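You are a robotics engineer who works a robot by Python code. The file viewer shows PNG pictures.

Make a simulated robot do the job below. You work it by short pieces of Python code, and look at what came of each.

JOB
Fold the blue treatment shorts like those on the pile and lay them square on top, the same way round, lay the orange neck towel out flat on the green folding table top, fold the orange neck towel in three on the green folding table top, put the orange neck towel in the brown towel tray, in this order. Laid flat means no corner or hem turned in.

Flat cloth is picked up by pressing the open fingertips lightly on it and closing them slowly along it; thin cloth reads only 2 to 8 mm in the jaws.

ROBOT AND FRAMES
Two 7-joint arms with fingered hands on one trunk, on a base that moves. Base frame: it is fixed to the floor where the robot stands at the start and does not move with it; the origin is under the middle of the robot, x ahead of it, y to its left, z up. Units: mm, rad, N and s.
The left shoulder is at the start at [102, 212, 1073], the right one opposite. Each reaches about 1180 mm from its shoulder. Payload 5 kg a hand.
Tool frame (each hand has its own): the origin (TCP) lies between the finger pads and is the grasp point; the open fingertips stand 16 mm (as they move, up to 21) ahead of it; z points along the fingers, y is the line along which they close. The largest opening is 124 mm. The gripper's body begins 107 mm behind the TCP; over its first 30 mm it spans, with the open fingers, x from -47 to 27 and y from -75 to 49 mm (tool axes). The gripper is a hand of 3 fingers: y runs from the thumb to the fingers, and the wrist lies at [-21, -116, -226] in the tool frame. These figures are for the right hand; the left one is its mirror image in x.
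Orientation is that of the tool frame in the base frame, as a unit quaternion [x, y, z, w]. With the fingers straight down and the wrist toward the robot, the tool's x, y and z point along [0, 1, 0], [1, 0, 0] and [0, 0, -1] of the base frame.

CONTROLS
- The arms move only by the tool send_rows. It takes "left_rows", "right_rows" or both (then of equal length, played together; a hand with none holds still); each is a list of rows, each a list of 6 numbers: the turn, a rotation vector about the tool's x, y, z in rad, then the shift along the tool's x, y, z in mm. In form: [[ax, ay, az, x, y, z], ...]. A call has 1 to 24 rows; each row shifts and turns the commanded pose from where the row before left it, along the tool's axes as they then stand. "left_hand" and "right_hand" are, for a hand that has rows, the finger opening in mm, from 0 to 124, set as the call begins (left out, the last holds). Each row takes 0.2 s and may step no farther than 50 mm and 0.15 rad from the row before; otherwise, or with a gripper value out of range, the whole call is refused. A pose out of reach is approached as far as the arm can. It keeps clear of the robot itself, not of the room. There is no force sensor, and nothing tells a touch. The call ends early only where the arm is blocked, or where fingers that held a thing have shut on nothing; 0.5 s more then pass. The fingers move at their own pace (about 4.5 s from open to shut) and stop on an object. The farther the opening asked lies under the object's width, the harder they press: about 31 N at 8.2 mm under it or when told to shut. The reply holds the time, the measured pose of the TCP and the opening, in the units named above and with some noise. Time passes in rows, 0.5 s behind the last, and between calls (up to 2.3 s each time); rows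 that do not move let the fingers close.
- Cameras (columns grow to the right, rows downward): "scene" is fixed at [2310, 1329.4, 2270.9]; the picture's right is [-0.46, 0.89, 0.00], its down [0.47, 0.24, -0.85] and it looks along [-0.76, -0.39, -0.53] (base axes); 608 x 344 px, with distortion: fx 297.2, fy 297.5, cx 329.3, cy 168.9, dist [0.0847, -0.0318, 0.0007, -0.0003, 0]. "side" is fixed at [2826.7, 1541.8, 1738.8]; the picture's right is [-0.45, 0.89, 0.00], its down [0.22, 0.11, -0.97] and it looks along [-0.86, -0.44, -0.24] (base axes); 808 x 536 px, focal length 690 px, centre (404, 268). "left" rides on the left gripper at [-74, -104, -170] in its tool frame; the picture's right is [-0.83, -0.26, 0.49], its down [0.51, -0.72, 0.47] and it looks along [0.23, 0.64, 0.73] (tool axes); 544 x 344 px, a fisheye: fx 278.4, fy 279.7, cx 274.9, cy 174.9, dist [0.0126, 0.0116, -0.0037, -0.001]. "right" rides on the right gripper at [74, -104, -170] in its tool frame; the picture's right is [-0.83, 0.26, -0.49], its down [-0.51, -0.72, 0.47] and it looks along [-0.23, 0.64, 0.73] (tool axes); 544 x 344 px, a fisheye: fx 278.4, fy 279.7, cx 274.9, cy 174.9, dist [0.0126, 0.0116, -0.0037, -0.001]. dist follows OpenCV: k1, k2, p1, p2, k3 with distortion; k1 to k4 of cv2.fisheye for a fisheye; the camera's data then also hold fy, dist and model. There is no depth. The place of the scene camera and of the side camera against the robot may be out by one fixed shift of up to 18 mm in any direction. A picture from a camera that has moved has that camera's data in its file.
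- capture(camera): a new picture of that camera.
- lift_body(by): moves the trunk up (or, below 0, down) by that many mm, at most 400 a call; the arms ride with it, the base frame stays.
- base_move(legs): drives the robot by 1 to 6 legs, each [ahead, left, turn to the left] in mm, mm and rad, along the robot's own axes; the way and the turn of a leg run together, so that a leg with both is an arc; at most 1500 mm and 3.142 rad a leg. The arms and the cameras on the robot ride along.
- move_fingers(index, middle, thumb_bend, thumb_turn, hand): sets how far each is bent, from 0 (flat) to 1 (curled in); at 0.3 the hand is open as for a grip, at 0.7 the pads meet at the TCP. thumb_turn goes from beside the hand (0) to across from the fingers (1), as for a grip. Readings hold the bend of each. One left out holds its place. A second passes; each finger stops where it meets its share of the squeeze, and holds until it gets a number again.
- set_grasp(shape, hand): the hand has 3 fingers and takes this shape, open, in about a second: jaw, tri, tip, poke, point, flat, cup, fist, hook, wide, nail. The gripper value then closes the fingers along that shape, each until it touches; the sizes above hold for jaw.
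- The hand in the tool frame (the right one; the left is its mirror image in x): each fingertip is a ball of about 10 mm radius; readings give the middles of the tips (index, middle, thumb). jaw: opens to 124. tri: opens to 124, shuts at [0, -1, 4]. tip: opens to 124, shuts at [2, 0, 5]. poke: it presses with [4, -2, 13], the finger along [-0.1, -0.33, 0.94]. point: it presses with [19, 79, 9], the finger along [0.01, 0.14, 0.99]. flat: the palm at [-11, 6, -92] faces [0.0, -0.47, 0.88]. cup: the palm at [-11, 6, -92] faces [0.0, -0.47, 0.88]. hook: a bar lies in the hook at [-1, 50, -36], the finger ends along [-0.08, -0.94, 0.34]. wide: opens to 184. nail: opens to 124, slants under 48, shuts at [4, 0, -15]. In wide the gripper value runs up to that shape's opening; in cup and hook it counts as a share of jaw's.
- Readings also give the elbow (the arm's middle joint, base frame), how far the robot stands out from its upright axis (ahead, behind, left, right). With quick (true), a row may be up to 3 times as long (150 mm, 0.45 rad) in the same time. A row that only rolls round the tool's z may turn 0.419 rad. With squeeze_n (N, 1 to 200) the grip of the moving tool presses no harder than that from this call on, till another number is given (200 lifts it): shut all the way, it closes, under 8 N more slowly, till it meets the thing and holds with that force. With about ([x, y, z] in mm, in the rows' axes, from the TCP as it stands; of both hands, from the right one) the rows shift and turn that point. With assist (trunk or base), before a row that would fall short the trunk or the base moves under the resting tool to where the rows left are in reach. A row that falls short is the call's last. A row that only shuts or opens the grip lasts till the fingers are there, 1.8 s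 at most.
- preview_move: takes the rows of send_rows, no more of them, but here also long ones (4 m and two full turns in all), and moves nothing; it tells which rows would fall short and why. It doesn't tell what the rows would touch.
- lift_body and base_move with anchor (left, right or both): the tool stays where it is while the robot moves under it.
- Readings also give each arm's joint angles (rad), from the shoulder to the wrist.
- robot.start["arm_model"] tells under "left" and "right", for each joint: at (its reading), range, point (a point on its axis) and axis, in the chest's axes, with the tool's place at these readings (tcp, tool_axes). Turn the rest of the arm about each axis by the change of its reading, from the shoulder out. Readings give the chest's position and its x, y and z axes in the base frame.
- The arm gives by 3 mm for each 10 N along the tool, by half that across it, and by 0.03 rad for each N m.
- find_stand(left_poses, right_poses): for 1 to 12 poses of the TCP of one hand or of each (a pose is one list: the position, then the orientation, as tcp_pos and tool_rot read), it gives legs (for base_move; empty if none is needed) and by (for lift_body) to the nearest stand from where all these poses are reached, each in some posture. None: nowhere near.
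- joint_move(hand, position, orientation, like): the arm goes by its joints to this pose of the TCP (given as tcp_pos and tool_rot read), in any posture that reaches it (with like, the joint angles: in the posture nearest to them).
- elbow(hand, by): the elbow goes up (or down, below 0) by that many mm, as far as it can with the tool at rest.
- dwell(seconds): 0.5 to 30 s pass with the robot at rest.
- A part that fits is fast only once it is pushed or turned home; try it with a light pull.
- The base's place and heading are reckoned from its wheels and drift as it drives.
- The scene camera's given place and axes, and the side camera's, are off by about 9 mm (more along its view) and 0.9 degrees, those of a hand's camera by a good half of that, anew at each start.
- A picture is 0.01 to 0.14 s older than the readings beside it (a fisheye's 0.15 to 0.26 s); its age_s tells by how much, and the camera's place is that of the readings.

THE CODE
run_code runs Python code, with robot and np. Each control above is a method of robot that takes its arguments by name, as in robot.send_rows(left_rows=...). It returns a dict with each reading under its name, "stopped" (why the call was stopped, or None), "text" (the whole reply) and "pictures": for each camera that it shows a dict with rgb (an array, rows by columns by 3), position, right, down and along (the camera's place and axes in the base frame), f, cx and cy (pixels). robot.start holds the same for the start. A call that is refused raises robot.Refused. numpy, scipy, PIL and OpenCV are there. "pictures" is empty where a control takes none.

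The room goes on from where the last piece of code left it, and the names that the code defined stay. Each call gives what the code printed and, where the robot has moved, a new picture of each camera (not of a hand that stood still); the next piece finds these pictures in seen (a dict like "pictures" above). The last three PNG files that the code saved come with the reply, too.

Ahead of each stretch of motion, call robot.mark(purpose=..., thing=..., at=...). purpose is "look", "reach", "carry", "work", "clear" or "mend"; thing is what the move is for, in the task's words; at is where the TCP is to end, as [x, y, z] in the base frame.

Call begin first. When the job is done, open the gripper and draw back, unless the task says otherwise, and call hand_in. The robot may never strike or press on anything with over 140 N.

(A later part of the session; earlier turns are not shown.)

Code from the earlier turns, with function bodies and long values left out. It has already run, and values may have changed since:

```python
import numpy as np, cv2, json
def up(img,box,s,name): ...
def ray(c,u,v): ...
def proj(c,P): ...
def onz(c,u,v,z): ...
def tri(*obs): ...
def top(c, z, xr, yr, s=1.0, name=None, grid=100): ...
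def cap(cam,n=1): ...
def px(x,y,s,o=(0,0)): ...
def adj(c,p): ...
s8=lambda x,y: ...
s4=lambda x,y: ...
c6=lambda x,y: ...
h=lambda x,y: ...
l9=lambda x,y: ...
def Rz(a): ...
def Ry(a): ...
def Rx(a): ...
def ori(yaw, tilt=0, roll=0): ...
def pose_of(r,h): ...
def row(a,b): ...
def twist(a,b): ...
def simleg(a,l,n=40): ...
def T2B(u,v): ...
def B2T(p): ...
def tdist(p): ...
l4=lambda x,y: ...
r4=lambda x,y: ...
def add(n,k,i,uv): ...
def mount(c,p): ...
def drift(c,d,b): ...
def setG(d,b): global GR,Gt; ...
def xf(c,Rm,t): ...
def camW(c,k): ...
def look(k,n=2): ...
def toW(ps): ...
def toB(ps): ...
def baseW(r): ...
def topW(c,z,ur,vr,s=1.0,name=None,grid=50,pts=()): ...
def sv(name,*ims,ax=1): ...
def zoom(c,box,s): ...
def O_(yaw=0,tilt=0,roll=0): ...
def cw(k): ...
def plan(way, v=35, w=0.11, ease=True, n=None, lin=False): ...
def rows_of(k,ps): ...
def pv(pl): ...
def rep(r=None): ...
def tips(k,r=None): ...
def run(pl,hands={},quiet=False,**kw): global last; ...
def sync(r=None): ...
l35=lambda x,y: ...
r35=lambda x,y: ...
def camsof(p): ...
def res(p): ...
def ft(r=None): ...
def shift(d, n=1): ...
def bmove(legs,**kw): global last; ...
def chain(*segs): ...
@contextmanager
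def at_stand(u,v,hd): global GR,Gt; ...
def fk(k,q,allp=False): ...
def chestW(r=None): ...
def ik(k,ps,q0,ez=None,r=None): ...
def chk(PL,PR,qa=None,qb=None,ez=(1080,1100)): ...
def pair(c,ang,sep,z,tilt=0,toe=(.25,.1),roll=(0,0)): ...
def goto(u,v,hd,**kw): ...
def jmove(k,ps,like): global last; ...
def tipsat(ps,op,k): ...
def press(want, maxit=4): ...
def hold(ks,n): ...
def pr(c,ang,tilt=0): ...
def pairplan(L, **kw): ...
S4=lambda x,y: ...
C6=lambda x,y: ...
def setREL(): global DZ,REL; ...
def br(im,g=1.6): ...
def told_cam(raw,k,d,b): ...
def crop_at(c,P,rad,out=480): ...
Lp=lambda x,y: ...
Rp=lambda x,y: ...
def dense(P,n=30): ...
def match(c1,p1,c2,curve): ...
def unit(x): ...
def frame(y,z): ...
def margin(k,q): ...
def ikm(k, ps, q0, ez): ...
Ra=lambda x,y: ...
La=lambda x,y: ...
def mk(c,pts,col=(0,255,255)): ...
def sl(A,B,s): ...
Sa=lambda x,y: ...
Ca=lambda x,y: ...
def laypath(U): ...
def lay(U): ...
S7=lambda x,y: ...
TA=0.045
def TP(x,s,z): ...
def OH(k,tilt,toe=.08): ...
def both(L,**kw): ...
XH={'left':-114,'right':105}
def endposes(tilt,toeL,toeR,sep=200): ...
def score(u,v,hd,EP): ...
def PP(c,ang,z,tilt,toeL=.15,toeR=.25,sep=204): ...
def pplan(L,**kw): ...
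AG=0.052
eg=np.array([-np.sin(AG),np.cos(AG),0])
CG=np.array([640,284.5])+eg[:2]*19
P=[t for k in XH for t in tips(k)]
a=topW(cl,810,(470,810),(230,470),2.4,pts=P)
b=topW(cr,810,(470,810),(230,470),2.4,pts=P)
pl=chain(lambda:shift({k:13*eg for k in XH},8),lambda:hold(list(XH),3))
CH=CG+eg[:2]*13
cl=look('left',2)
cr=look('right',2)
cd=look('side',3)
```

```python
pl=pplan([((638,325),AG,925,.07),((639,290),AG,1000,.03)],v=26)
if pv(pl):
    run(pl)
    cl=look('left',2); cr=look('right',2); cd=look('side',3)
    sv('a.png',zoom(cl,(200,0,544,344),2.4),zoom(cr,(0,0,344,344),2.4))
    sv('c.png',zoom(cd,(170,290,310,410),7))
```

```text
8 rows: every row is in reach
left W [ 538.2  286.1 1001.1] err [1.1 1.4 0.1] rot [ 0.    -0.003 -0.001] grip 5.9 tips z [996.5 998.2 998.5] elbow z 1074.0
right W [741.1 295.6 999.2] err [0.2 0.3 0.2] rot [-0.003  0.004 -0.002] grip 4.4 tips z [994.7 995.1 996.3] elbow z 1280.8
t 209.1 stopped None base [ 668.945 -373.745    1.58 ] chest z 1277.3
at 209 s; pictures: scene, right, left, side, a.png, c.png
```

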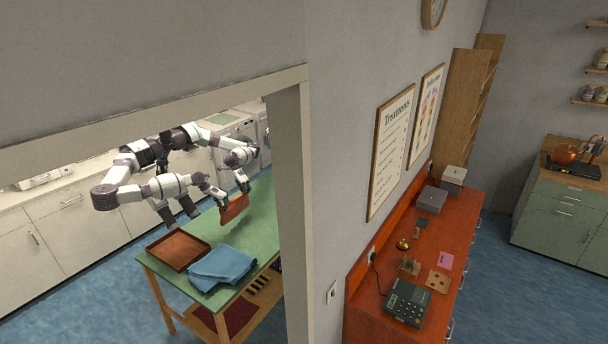

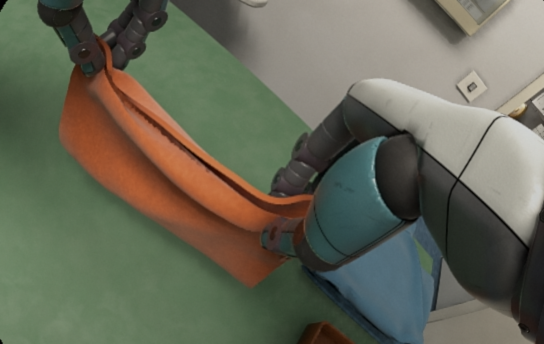

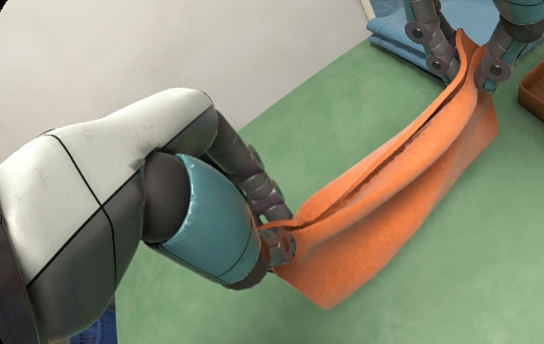

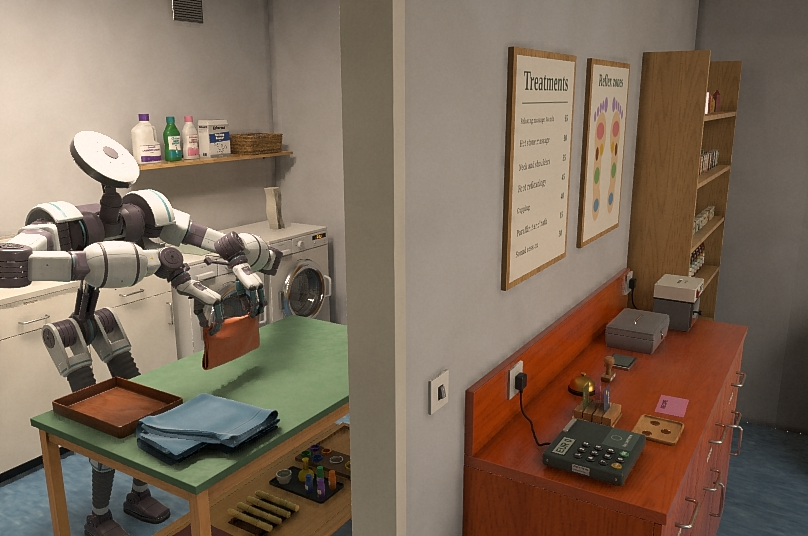

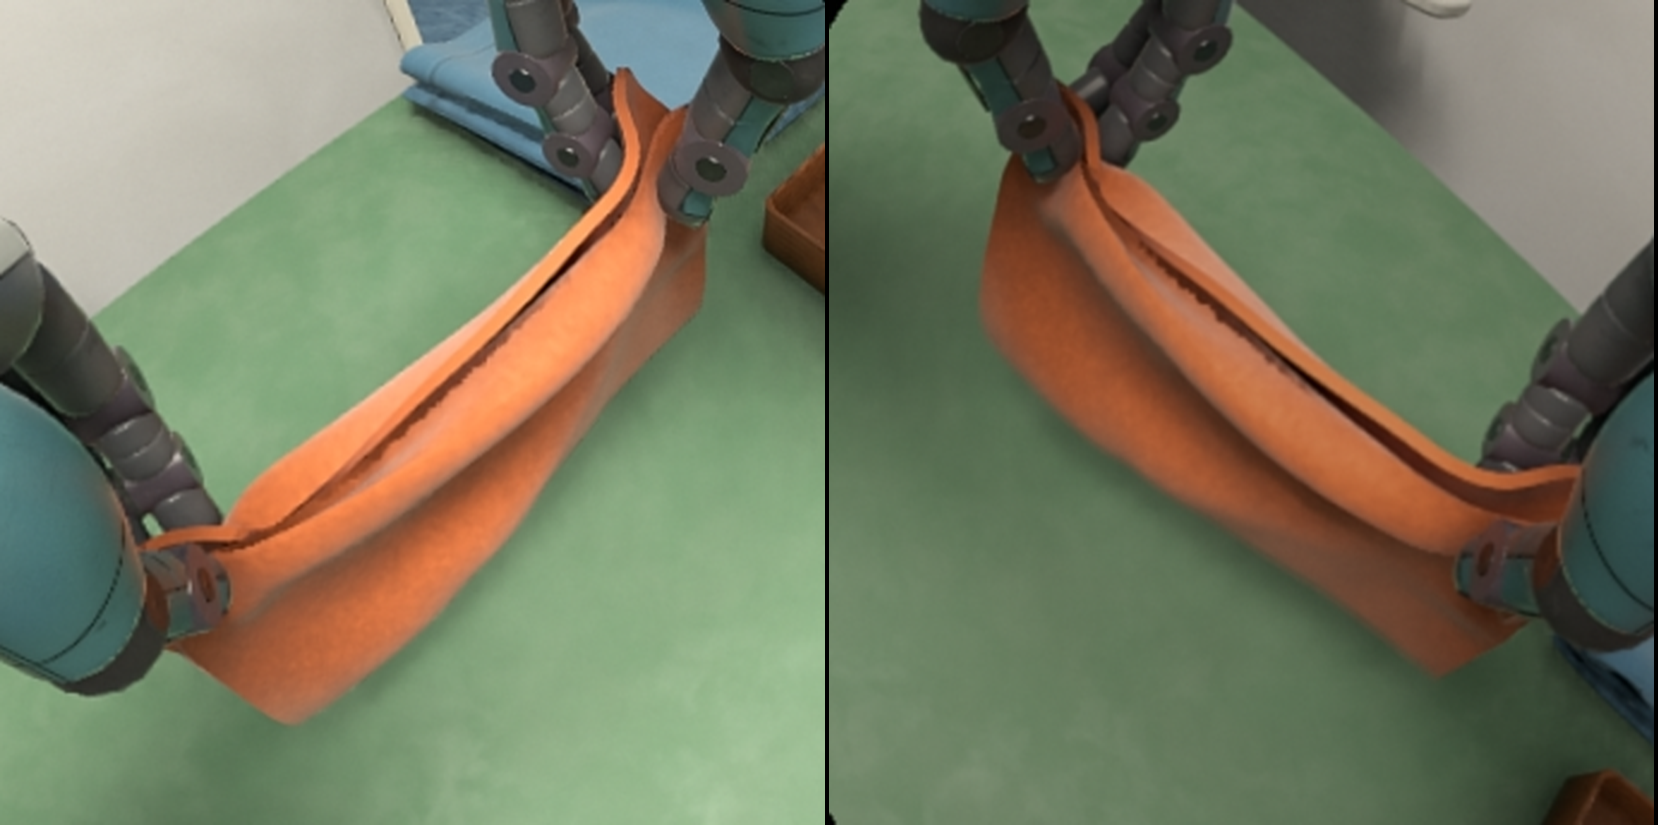

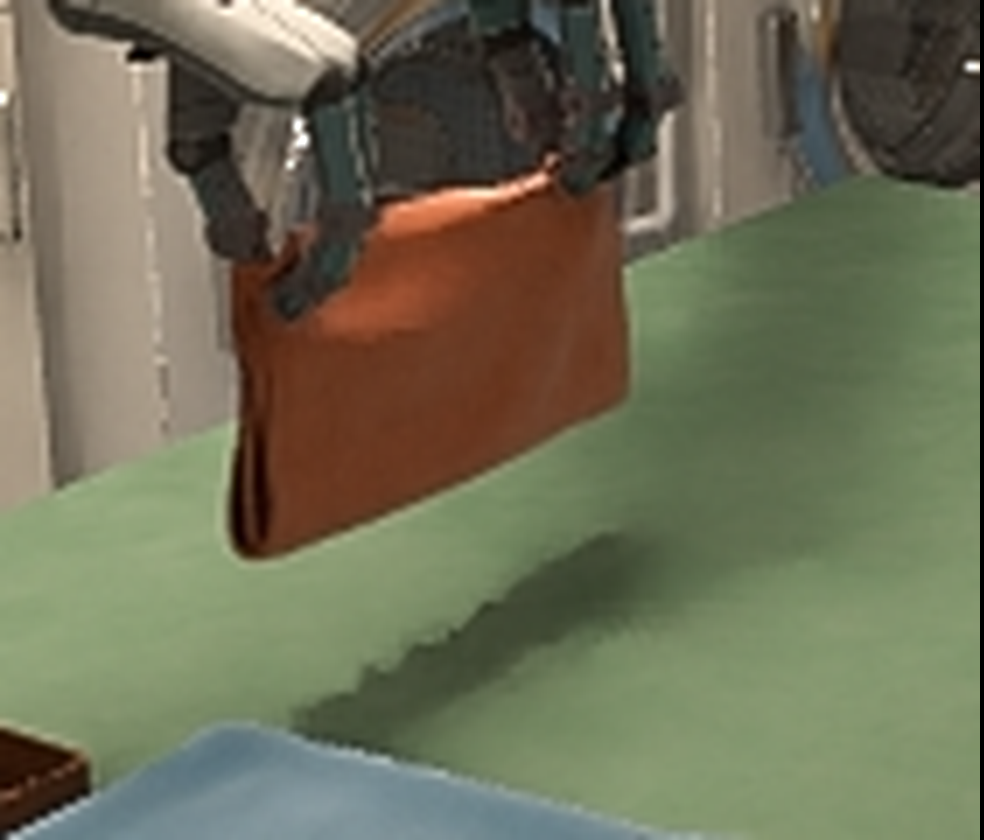

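```python
bl=tri((cl,200+292/2.4,723/2.4),(cr,(983-829)/2.4,320/2.4)); brr=tri((cl,200+702/2.4,305/2.4),(cr,(1440-829)/2.4,675/2.4))
print('bottom L',bl,'bottom R',brr)
print(tri((cl,200+292/2.4,723/2.4),(cd,170+627/7,290+398/7)),tri((cr,(1440-829)/2.4,675/2.4),(cd,170+245/7,290+555/7)))
ST=(590,-350,-.78); A=-np.pi/2
with at_stand(*ST):
    c0,a0=setREL(); print(c0,a0)
    L=[((c0[:2]+[1085,180])/2,(a0+A)/2,1000,0.0),((1085,180),A,985,0),((1085,180),A,940,0),((1040,180),A,875,.1),((985,180),A,835,.25),((975,180),A,900,0)]
    ok=pv(pplan(L))
if ok and min(bl[0][2],brr[0][2])>850:
    goto(*ST)
    cl=look('left',2); cr=look('right',2); cd=look('side',3); cs=look('scene',3)
    sv('a.png',topW(cl,839,(850,1200),(-20,400),2),topW(cr,839,(850,1200),(-20,400),2))
```

```text
bottom L (array([516. , 253. , 893.8]), [2.7, 2.7]) bottom R (array([778.2, 294.2, 893. ]), [2.5, 2.5])
(array([500.7, 270. , 856.6]), [5.0, 5.0]) (array([780.8, 299.9, 877.2]), [1.7, 1.7])
[1040.086  138.75  1000.   ] -0.7373235436641872
18 rows: every row is in reach
leg [-7.872 84.252 -0.789]
left W [ 958.2  210.4 1000.9] err [-4.7 -1.3 -0.1] rot [-0.001 -0.002  0.006] grip 0.0 tips z [995.  997.9 998.3] elbow z 1074.0
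right W [1110.2   74.9  999. ] err [-4.4 -0.4  0. ] rot [0.    0.006 0.008] grip 4.4 tips z [995.6 994.  996.5] elbow z 1280.8
t 213.8 stopped None base [ 591.276 -347.604    0.796] chest z 1277.2
at 214 s; pictures: scene, right, left, side, a.png
```

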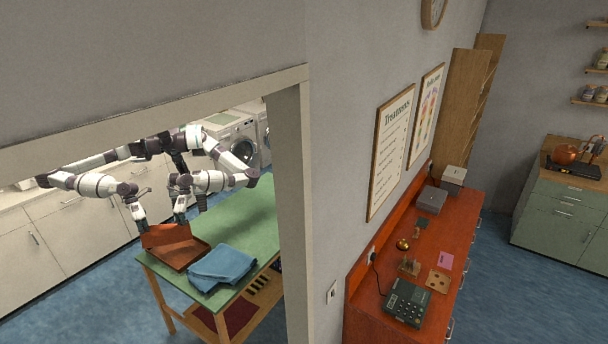

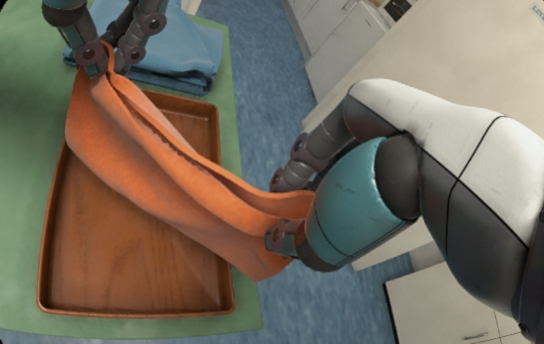

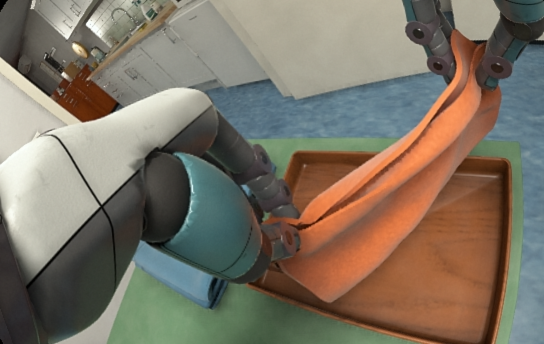

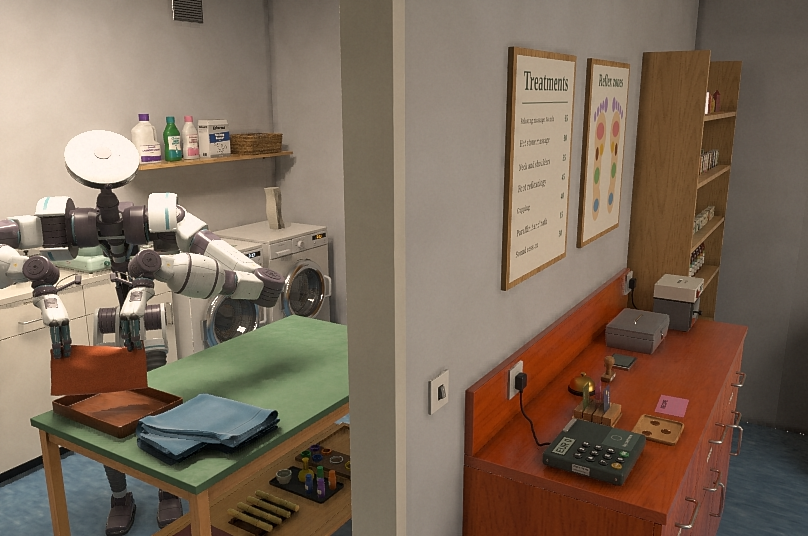

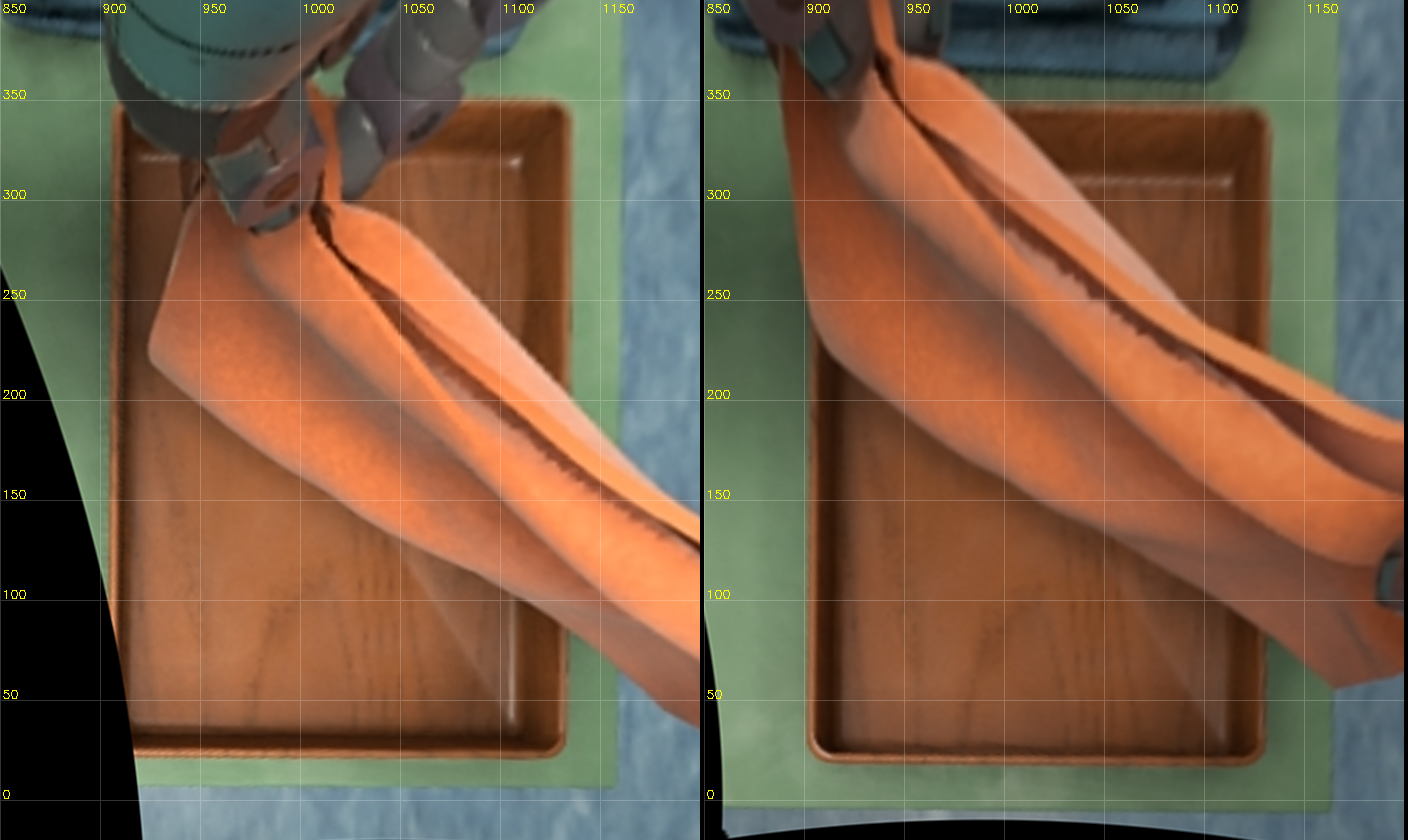

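```python
sv('b.png',zoom(cl,(230,150,400,320),4),zoom(cr,(40,0,210,170),4))
c0,a0=setREL(); print(c0,a0)
A=-np.pi/2-0.008
pl=pairplan([((1062,160,995),(a0+A)/2,0),((1090,184,975),A,0)],v=26,w=.085)
if pv(pl):
    run(pl); ft()
    cl=look('left',2); cr=look('right',2); cd=look('side',3); cs=look('scene',3)
    sv('a.png',topW(cl,839,(850,1200),(-20,400),2),topW(cr,839,(850,1200),(-20,400),2))
    sv('c.png',zoom(cd,(30,320,210,450),6))
```

```text
[1034.195  142.694  999.95 ] -0.7281512660105237
12 rows: every row is in reach
left W [1091.   285.6  975.6] err [ 0.2 -0.2 -0.3] rot [-0.005  0.002  0.   ] grip 0.0 tips z [969.7 971.8 973.2] elbow z 1087.0
right W [1089.2   82.3  974. ] err [-0.   0.1 -0. ] rot [ 0.     0.002 -0.003] grip 2.6 tips z [970.3 968.3 970.3] elbow z 1254.1
t 218.5 stopped None base [ 591.285 -347.703    0.796] chest z 1277.1
left [[-11.8, 11.7, 6.3], [14.6, 5.8, 3.9], [-6.9, -5.9, 2.3]] [0.67, 0.71, 0.72, 1.0]
right [[10.8, 8.7, 4.0], [-17.2, 11.9, 5.9], [-4.1, -11.6, 3.4]] [0.7, 0.67, 0.69, 1.0]
at 219 s; pictures: scene, right, left, side, b.png, a.png, c.png
```

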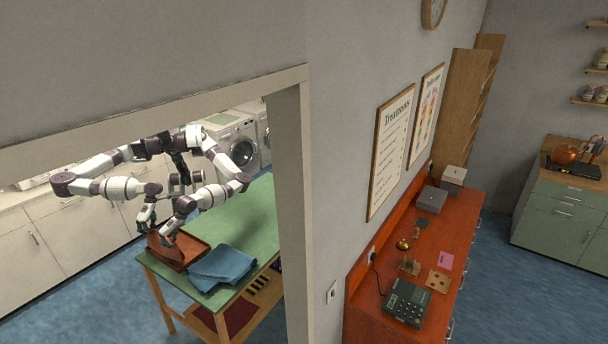

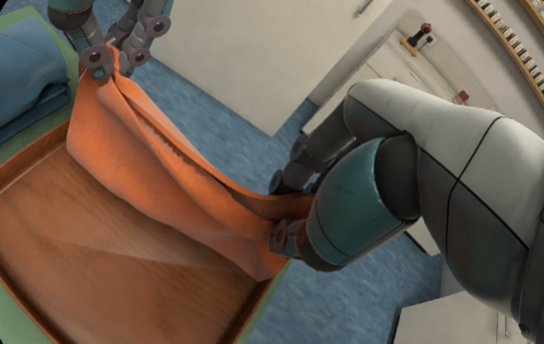

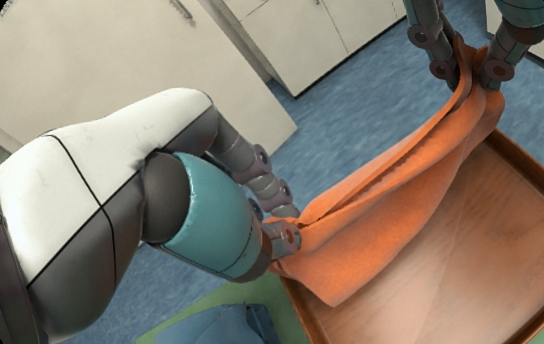

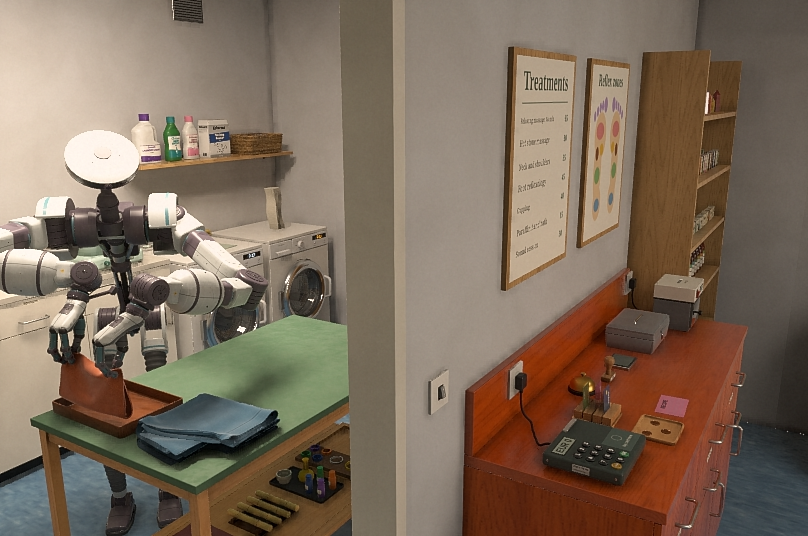

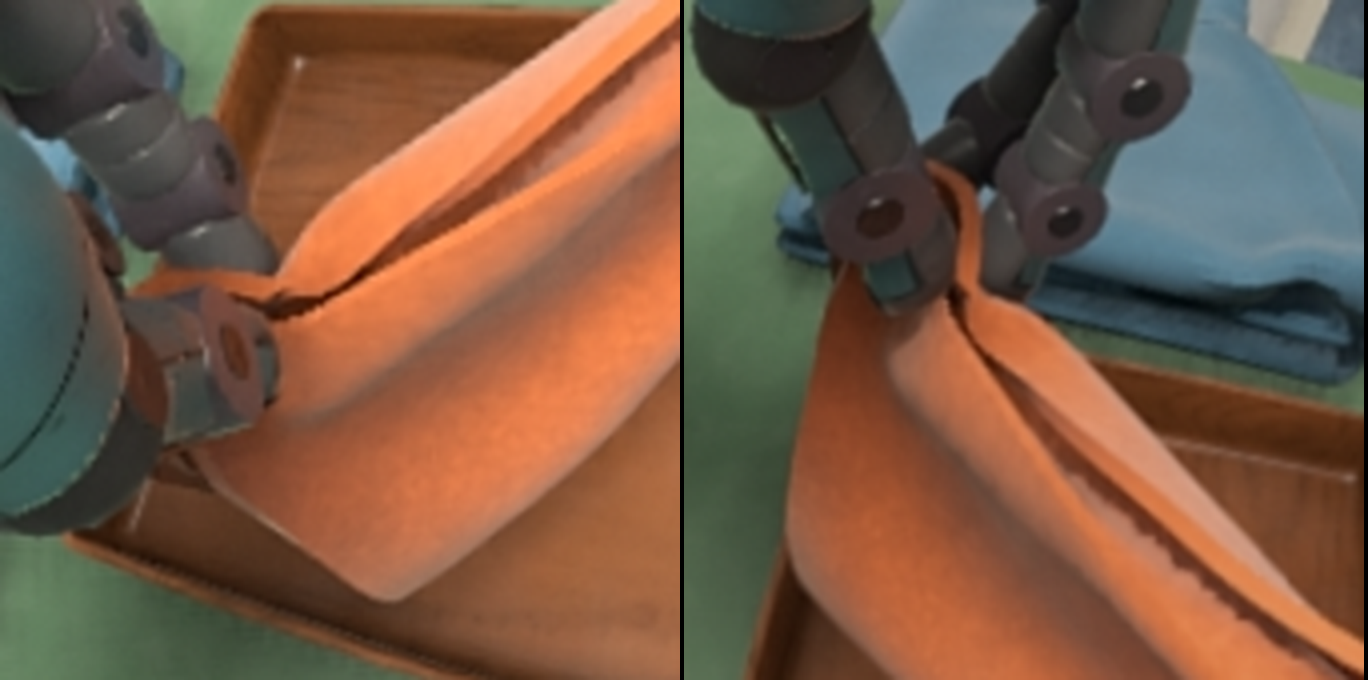

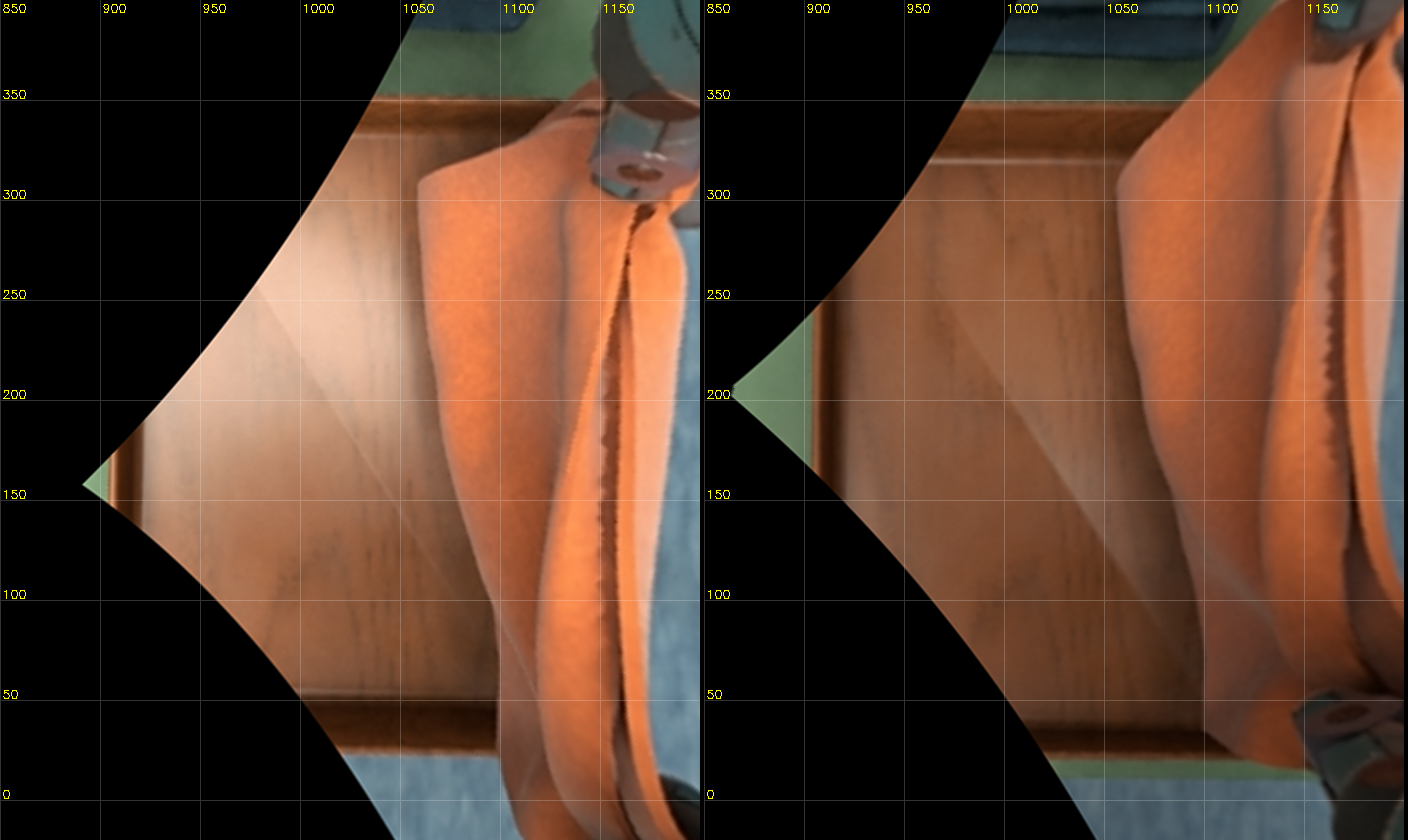

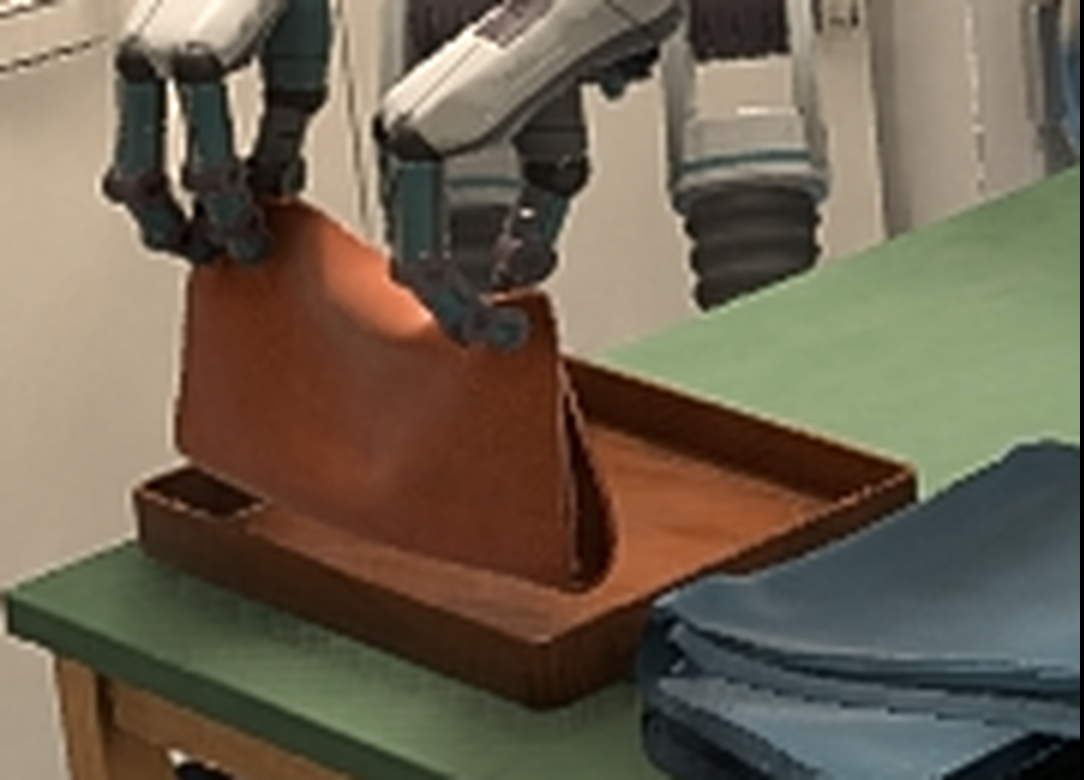

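```python
pl=pairplan([((1091,186,948),A,0),((1073,187,922),A,.03),((1032,187,882),A,.10),((993,187,850),A,.18),((971,187,833),A,.22)],v=20,w=.08)
if pv(pl):
    run(pl); ft()
    cl=look('left',2); cr=look('right',2); cd=look('side',3); cs=look('scene',3)
    sv('a.png',topW(cl,822,(850,1200),(-20,400),2),topW(cr,822,(850,1200),(-20,400),2))
    sv('c.png',zoom(cd,(30,320,210,450),6))
    sv('b.png',zoom(cl,(200,0,544,344),2.4),zoom(cr,(0,0,344,344),2.4))
```

```text
12 rows: every row is in reach
left W [972.5 288.4 834.7] err [ 0.7 -0.4  0.8] rot [-0.005  0.002  0.004] grip 0.0 tips z [831.2 832.7 830.6] elbow z 1031.1
right W [970.   85.8 832.3] err [-0.2  0.6  0.2] rot [ 0.001  0.001 -0.002] grip 2.6 tips z [830.  830.5 826.5] elbow z 1191.0
t 221.4 stopped None base [ 591.276 -347.604    0.796] chest z 1277.2
left [[-11.8, 11.7, 6.3], [14.6, 5.8, 3.9], [-7.7, -4.7, 2.8]] [0.67, 0.71, 0.72, 1.0]
right [[10.8, 8.7, 4.0], [-15.9, 12.4, 5.7], [-4.1, -11.6, 3.4]] [0.7, 0.67, 0.69, 1.0]
at 221 s; pictures: scene, right, left, side, a.png, c.png, b.png
```

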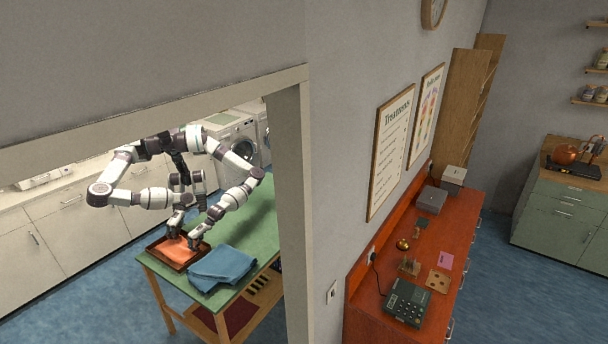

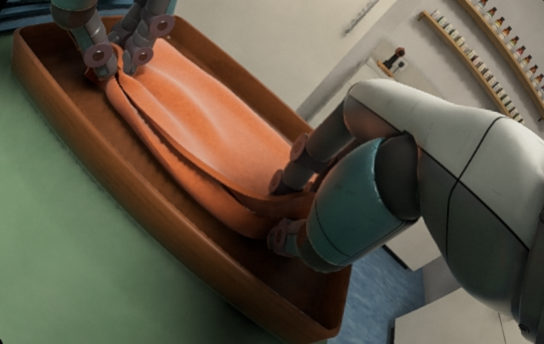

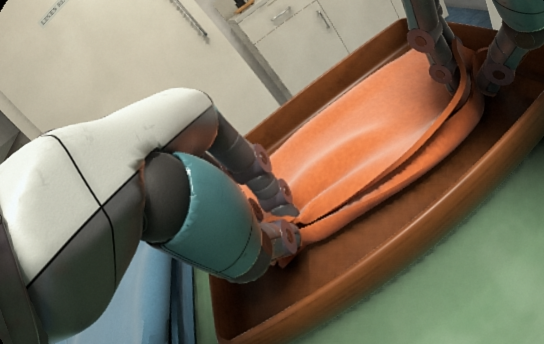

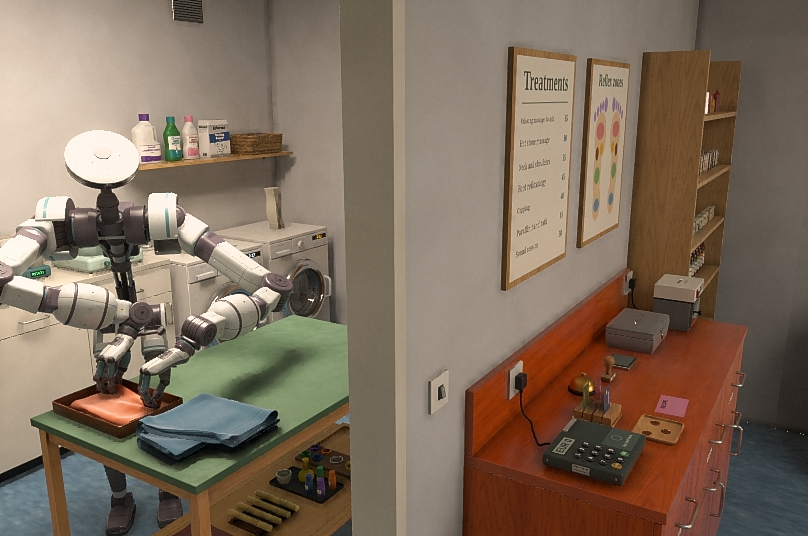

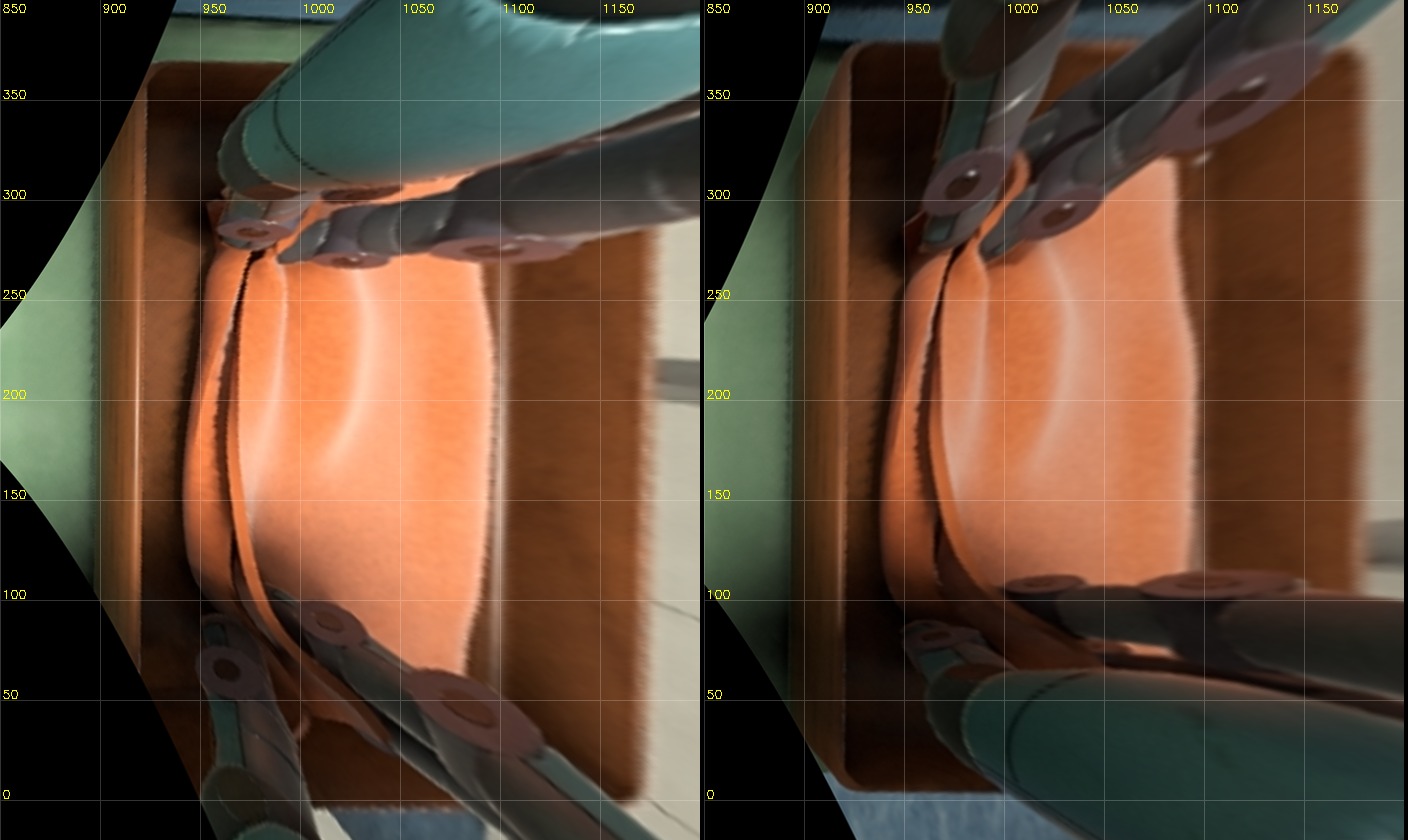

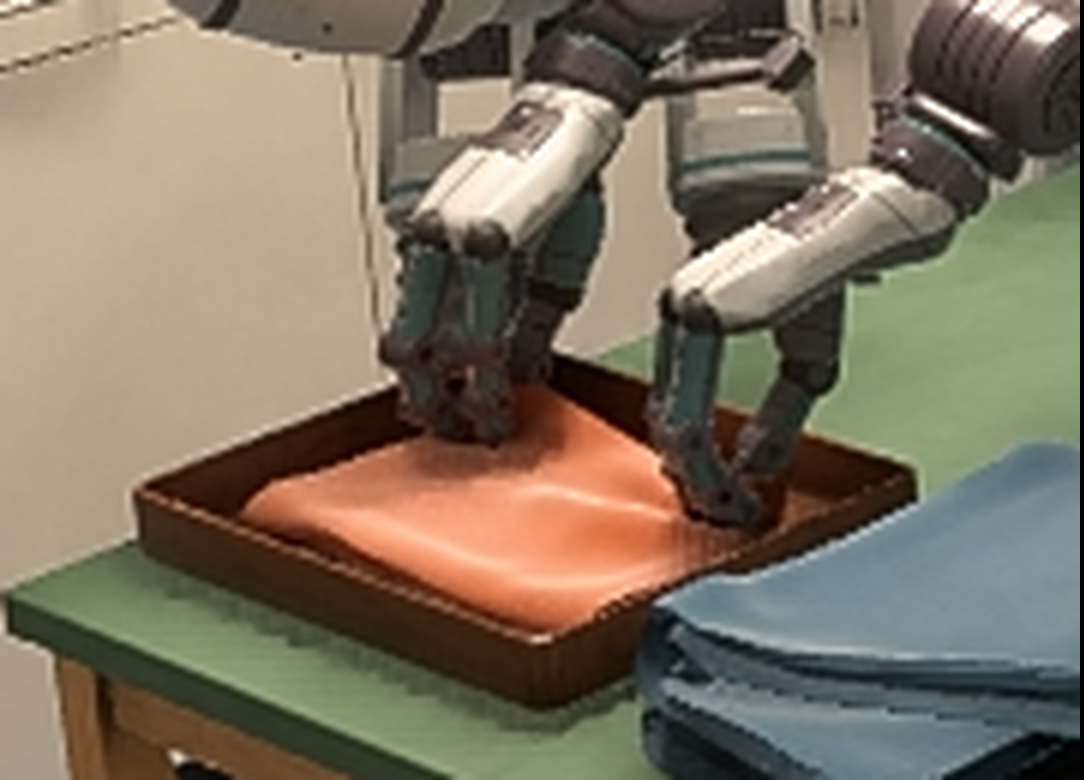

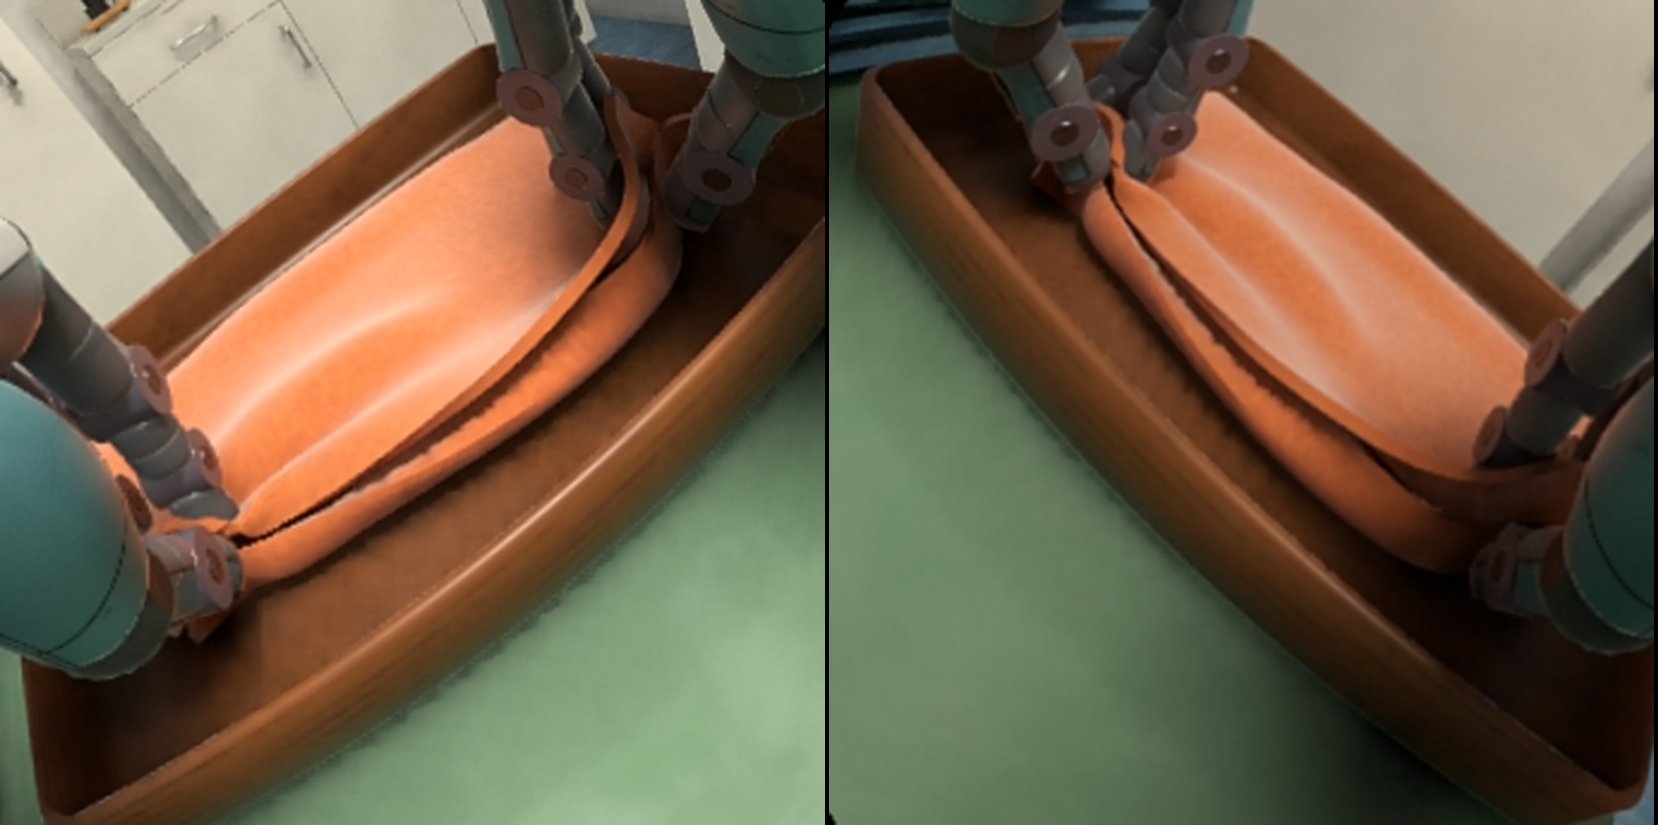

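```python
run(pairplan([((966,187,833),A,.20)],v=5,n=2),quiet=True)
robot.mark(purpose='clear',thing='orange neck towel',at=list(toB((np.array([935,85,950.]),np.eye(3)))[0]))
run(pairplan([((968,187,836),A,.10)],n=6,ease=False),{'left':36,'right':36})
cl0=look('left',1); cr0=look('right',1)
pl=pairplan([((963,187,858),A,.08),((948,187,900),A,.03),((935,187,950),A,-.08)],v=18,w=.08)
if pv(pl):
    run(pl)
    cl=look('left',2); cr=look('right',2); cd=look('side',3); cs=look('scene',3)
    sv('a.png',topW(cl,822,(850,1200),(-20,400),2),topW(cr,822,(850,1200),(-20,400),2))
    sv('c.png',zoom(cd,(30,340,210,450),6))
    sv('b.png',zoom(cl,(200,0,544,344),2.4),zoom(cr,(0,0,344,344),2.4))
```

```text
left W [968.8 288.6 836.5] err [-0.1 -0.2 -0.4] rot [-0.004 -0.001  0.004] grip 36.3 tips z [834.2 835.4 829.4] elbow z 1039.0
right W [967.1  85.3 834.5] err [-0.1  0.1 -0.5] rot [ 0.004 -0.001 -0.005] grip 37.4 tips z [832.9 833.6 828.1] elbow z 1188.9
t 224.0 stopped None base [ 591.276 -347.604    0.796] chest z 1277.1
9 rows: every row is in reach
left W [935.3 288.8 951.3] err [-0.5  0.   0.3] rot [ 0.001 -0.003  0.002] grip 36.3 tips z [944.1 944.8 949.2] elbow z 1095.1
right W [933.7  85.5 948.9] err [-0.5  0.3 -0.2] rot [ 0.001 -0.001 -0.004] grip 37.4 tips z [942.9 942.4 947.6] elbow z 1289.1
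t 226.3 stopped None base [ 591.276 -347.604    0.796] chest z 1276.6
at 226 s; pictures: scene, right, left, side, a.png, c.png, b.png
```

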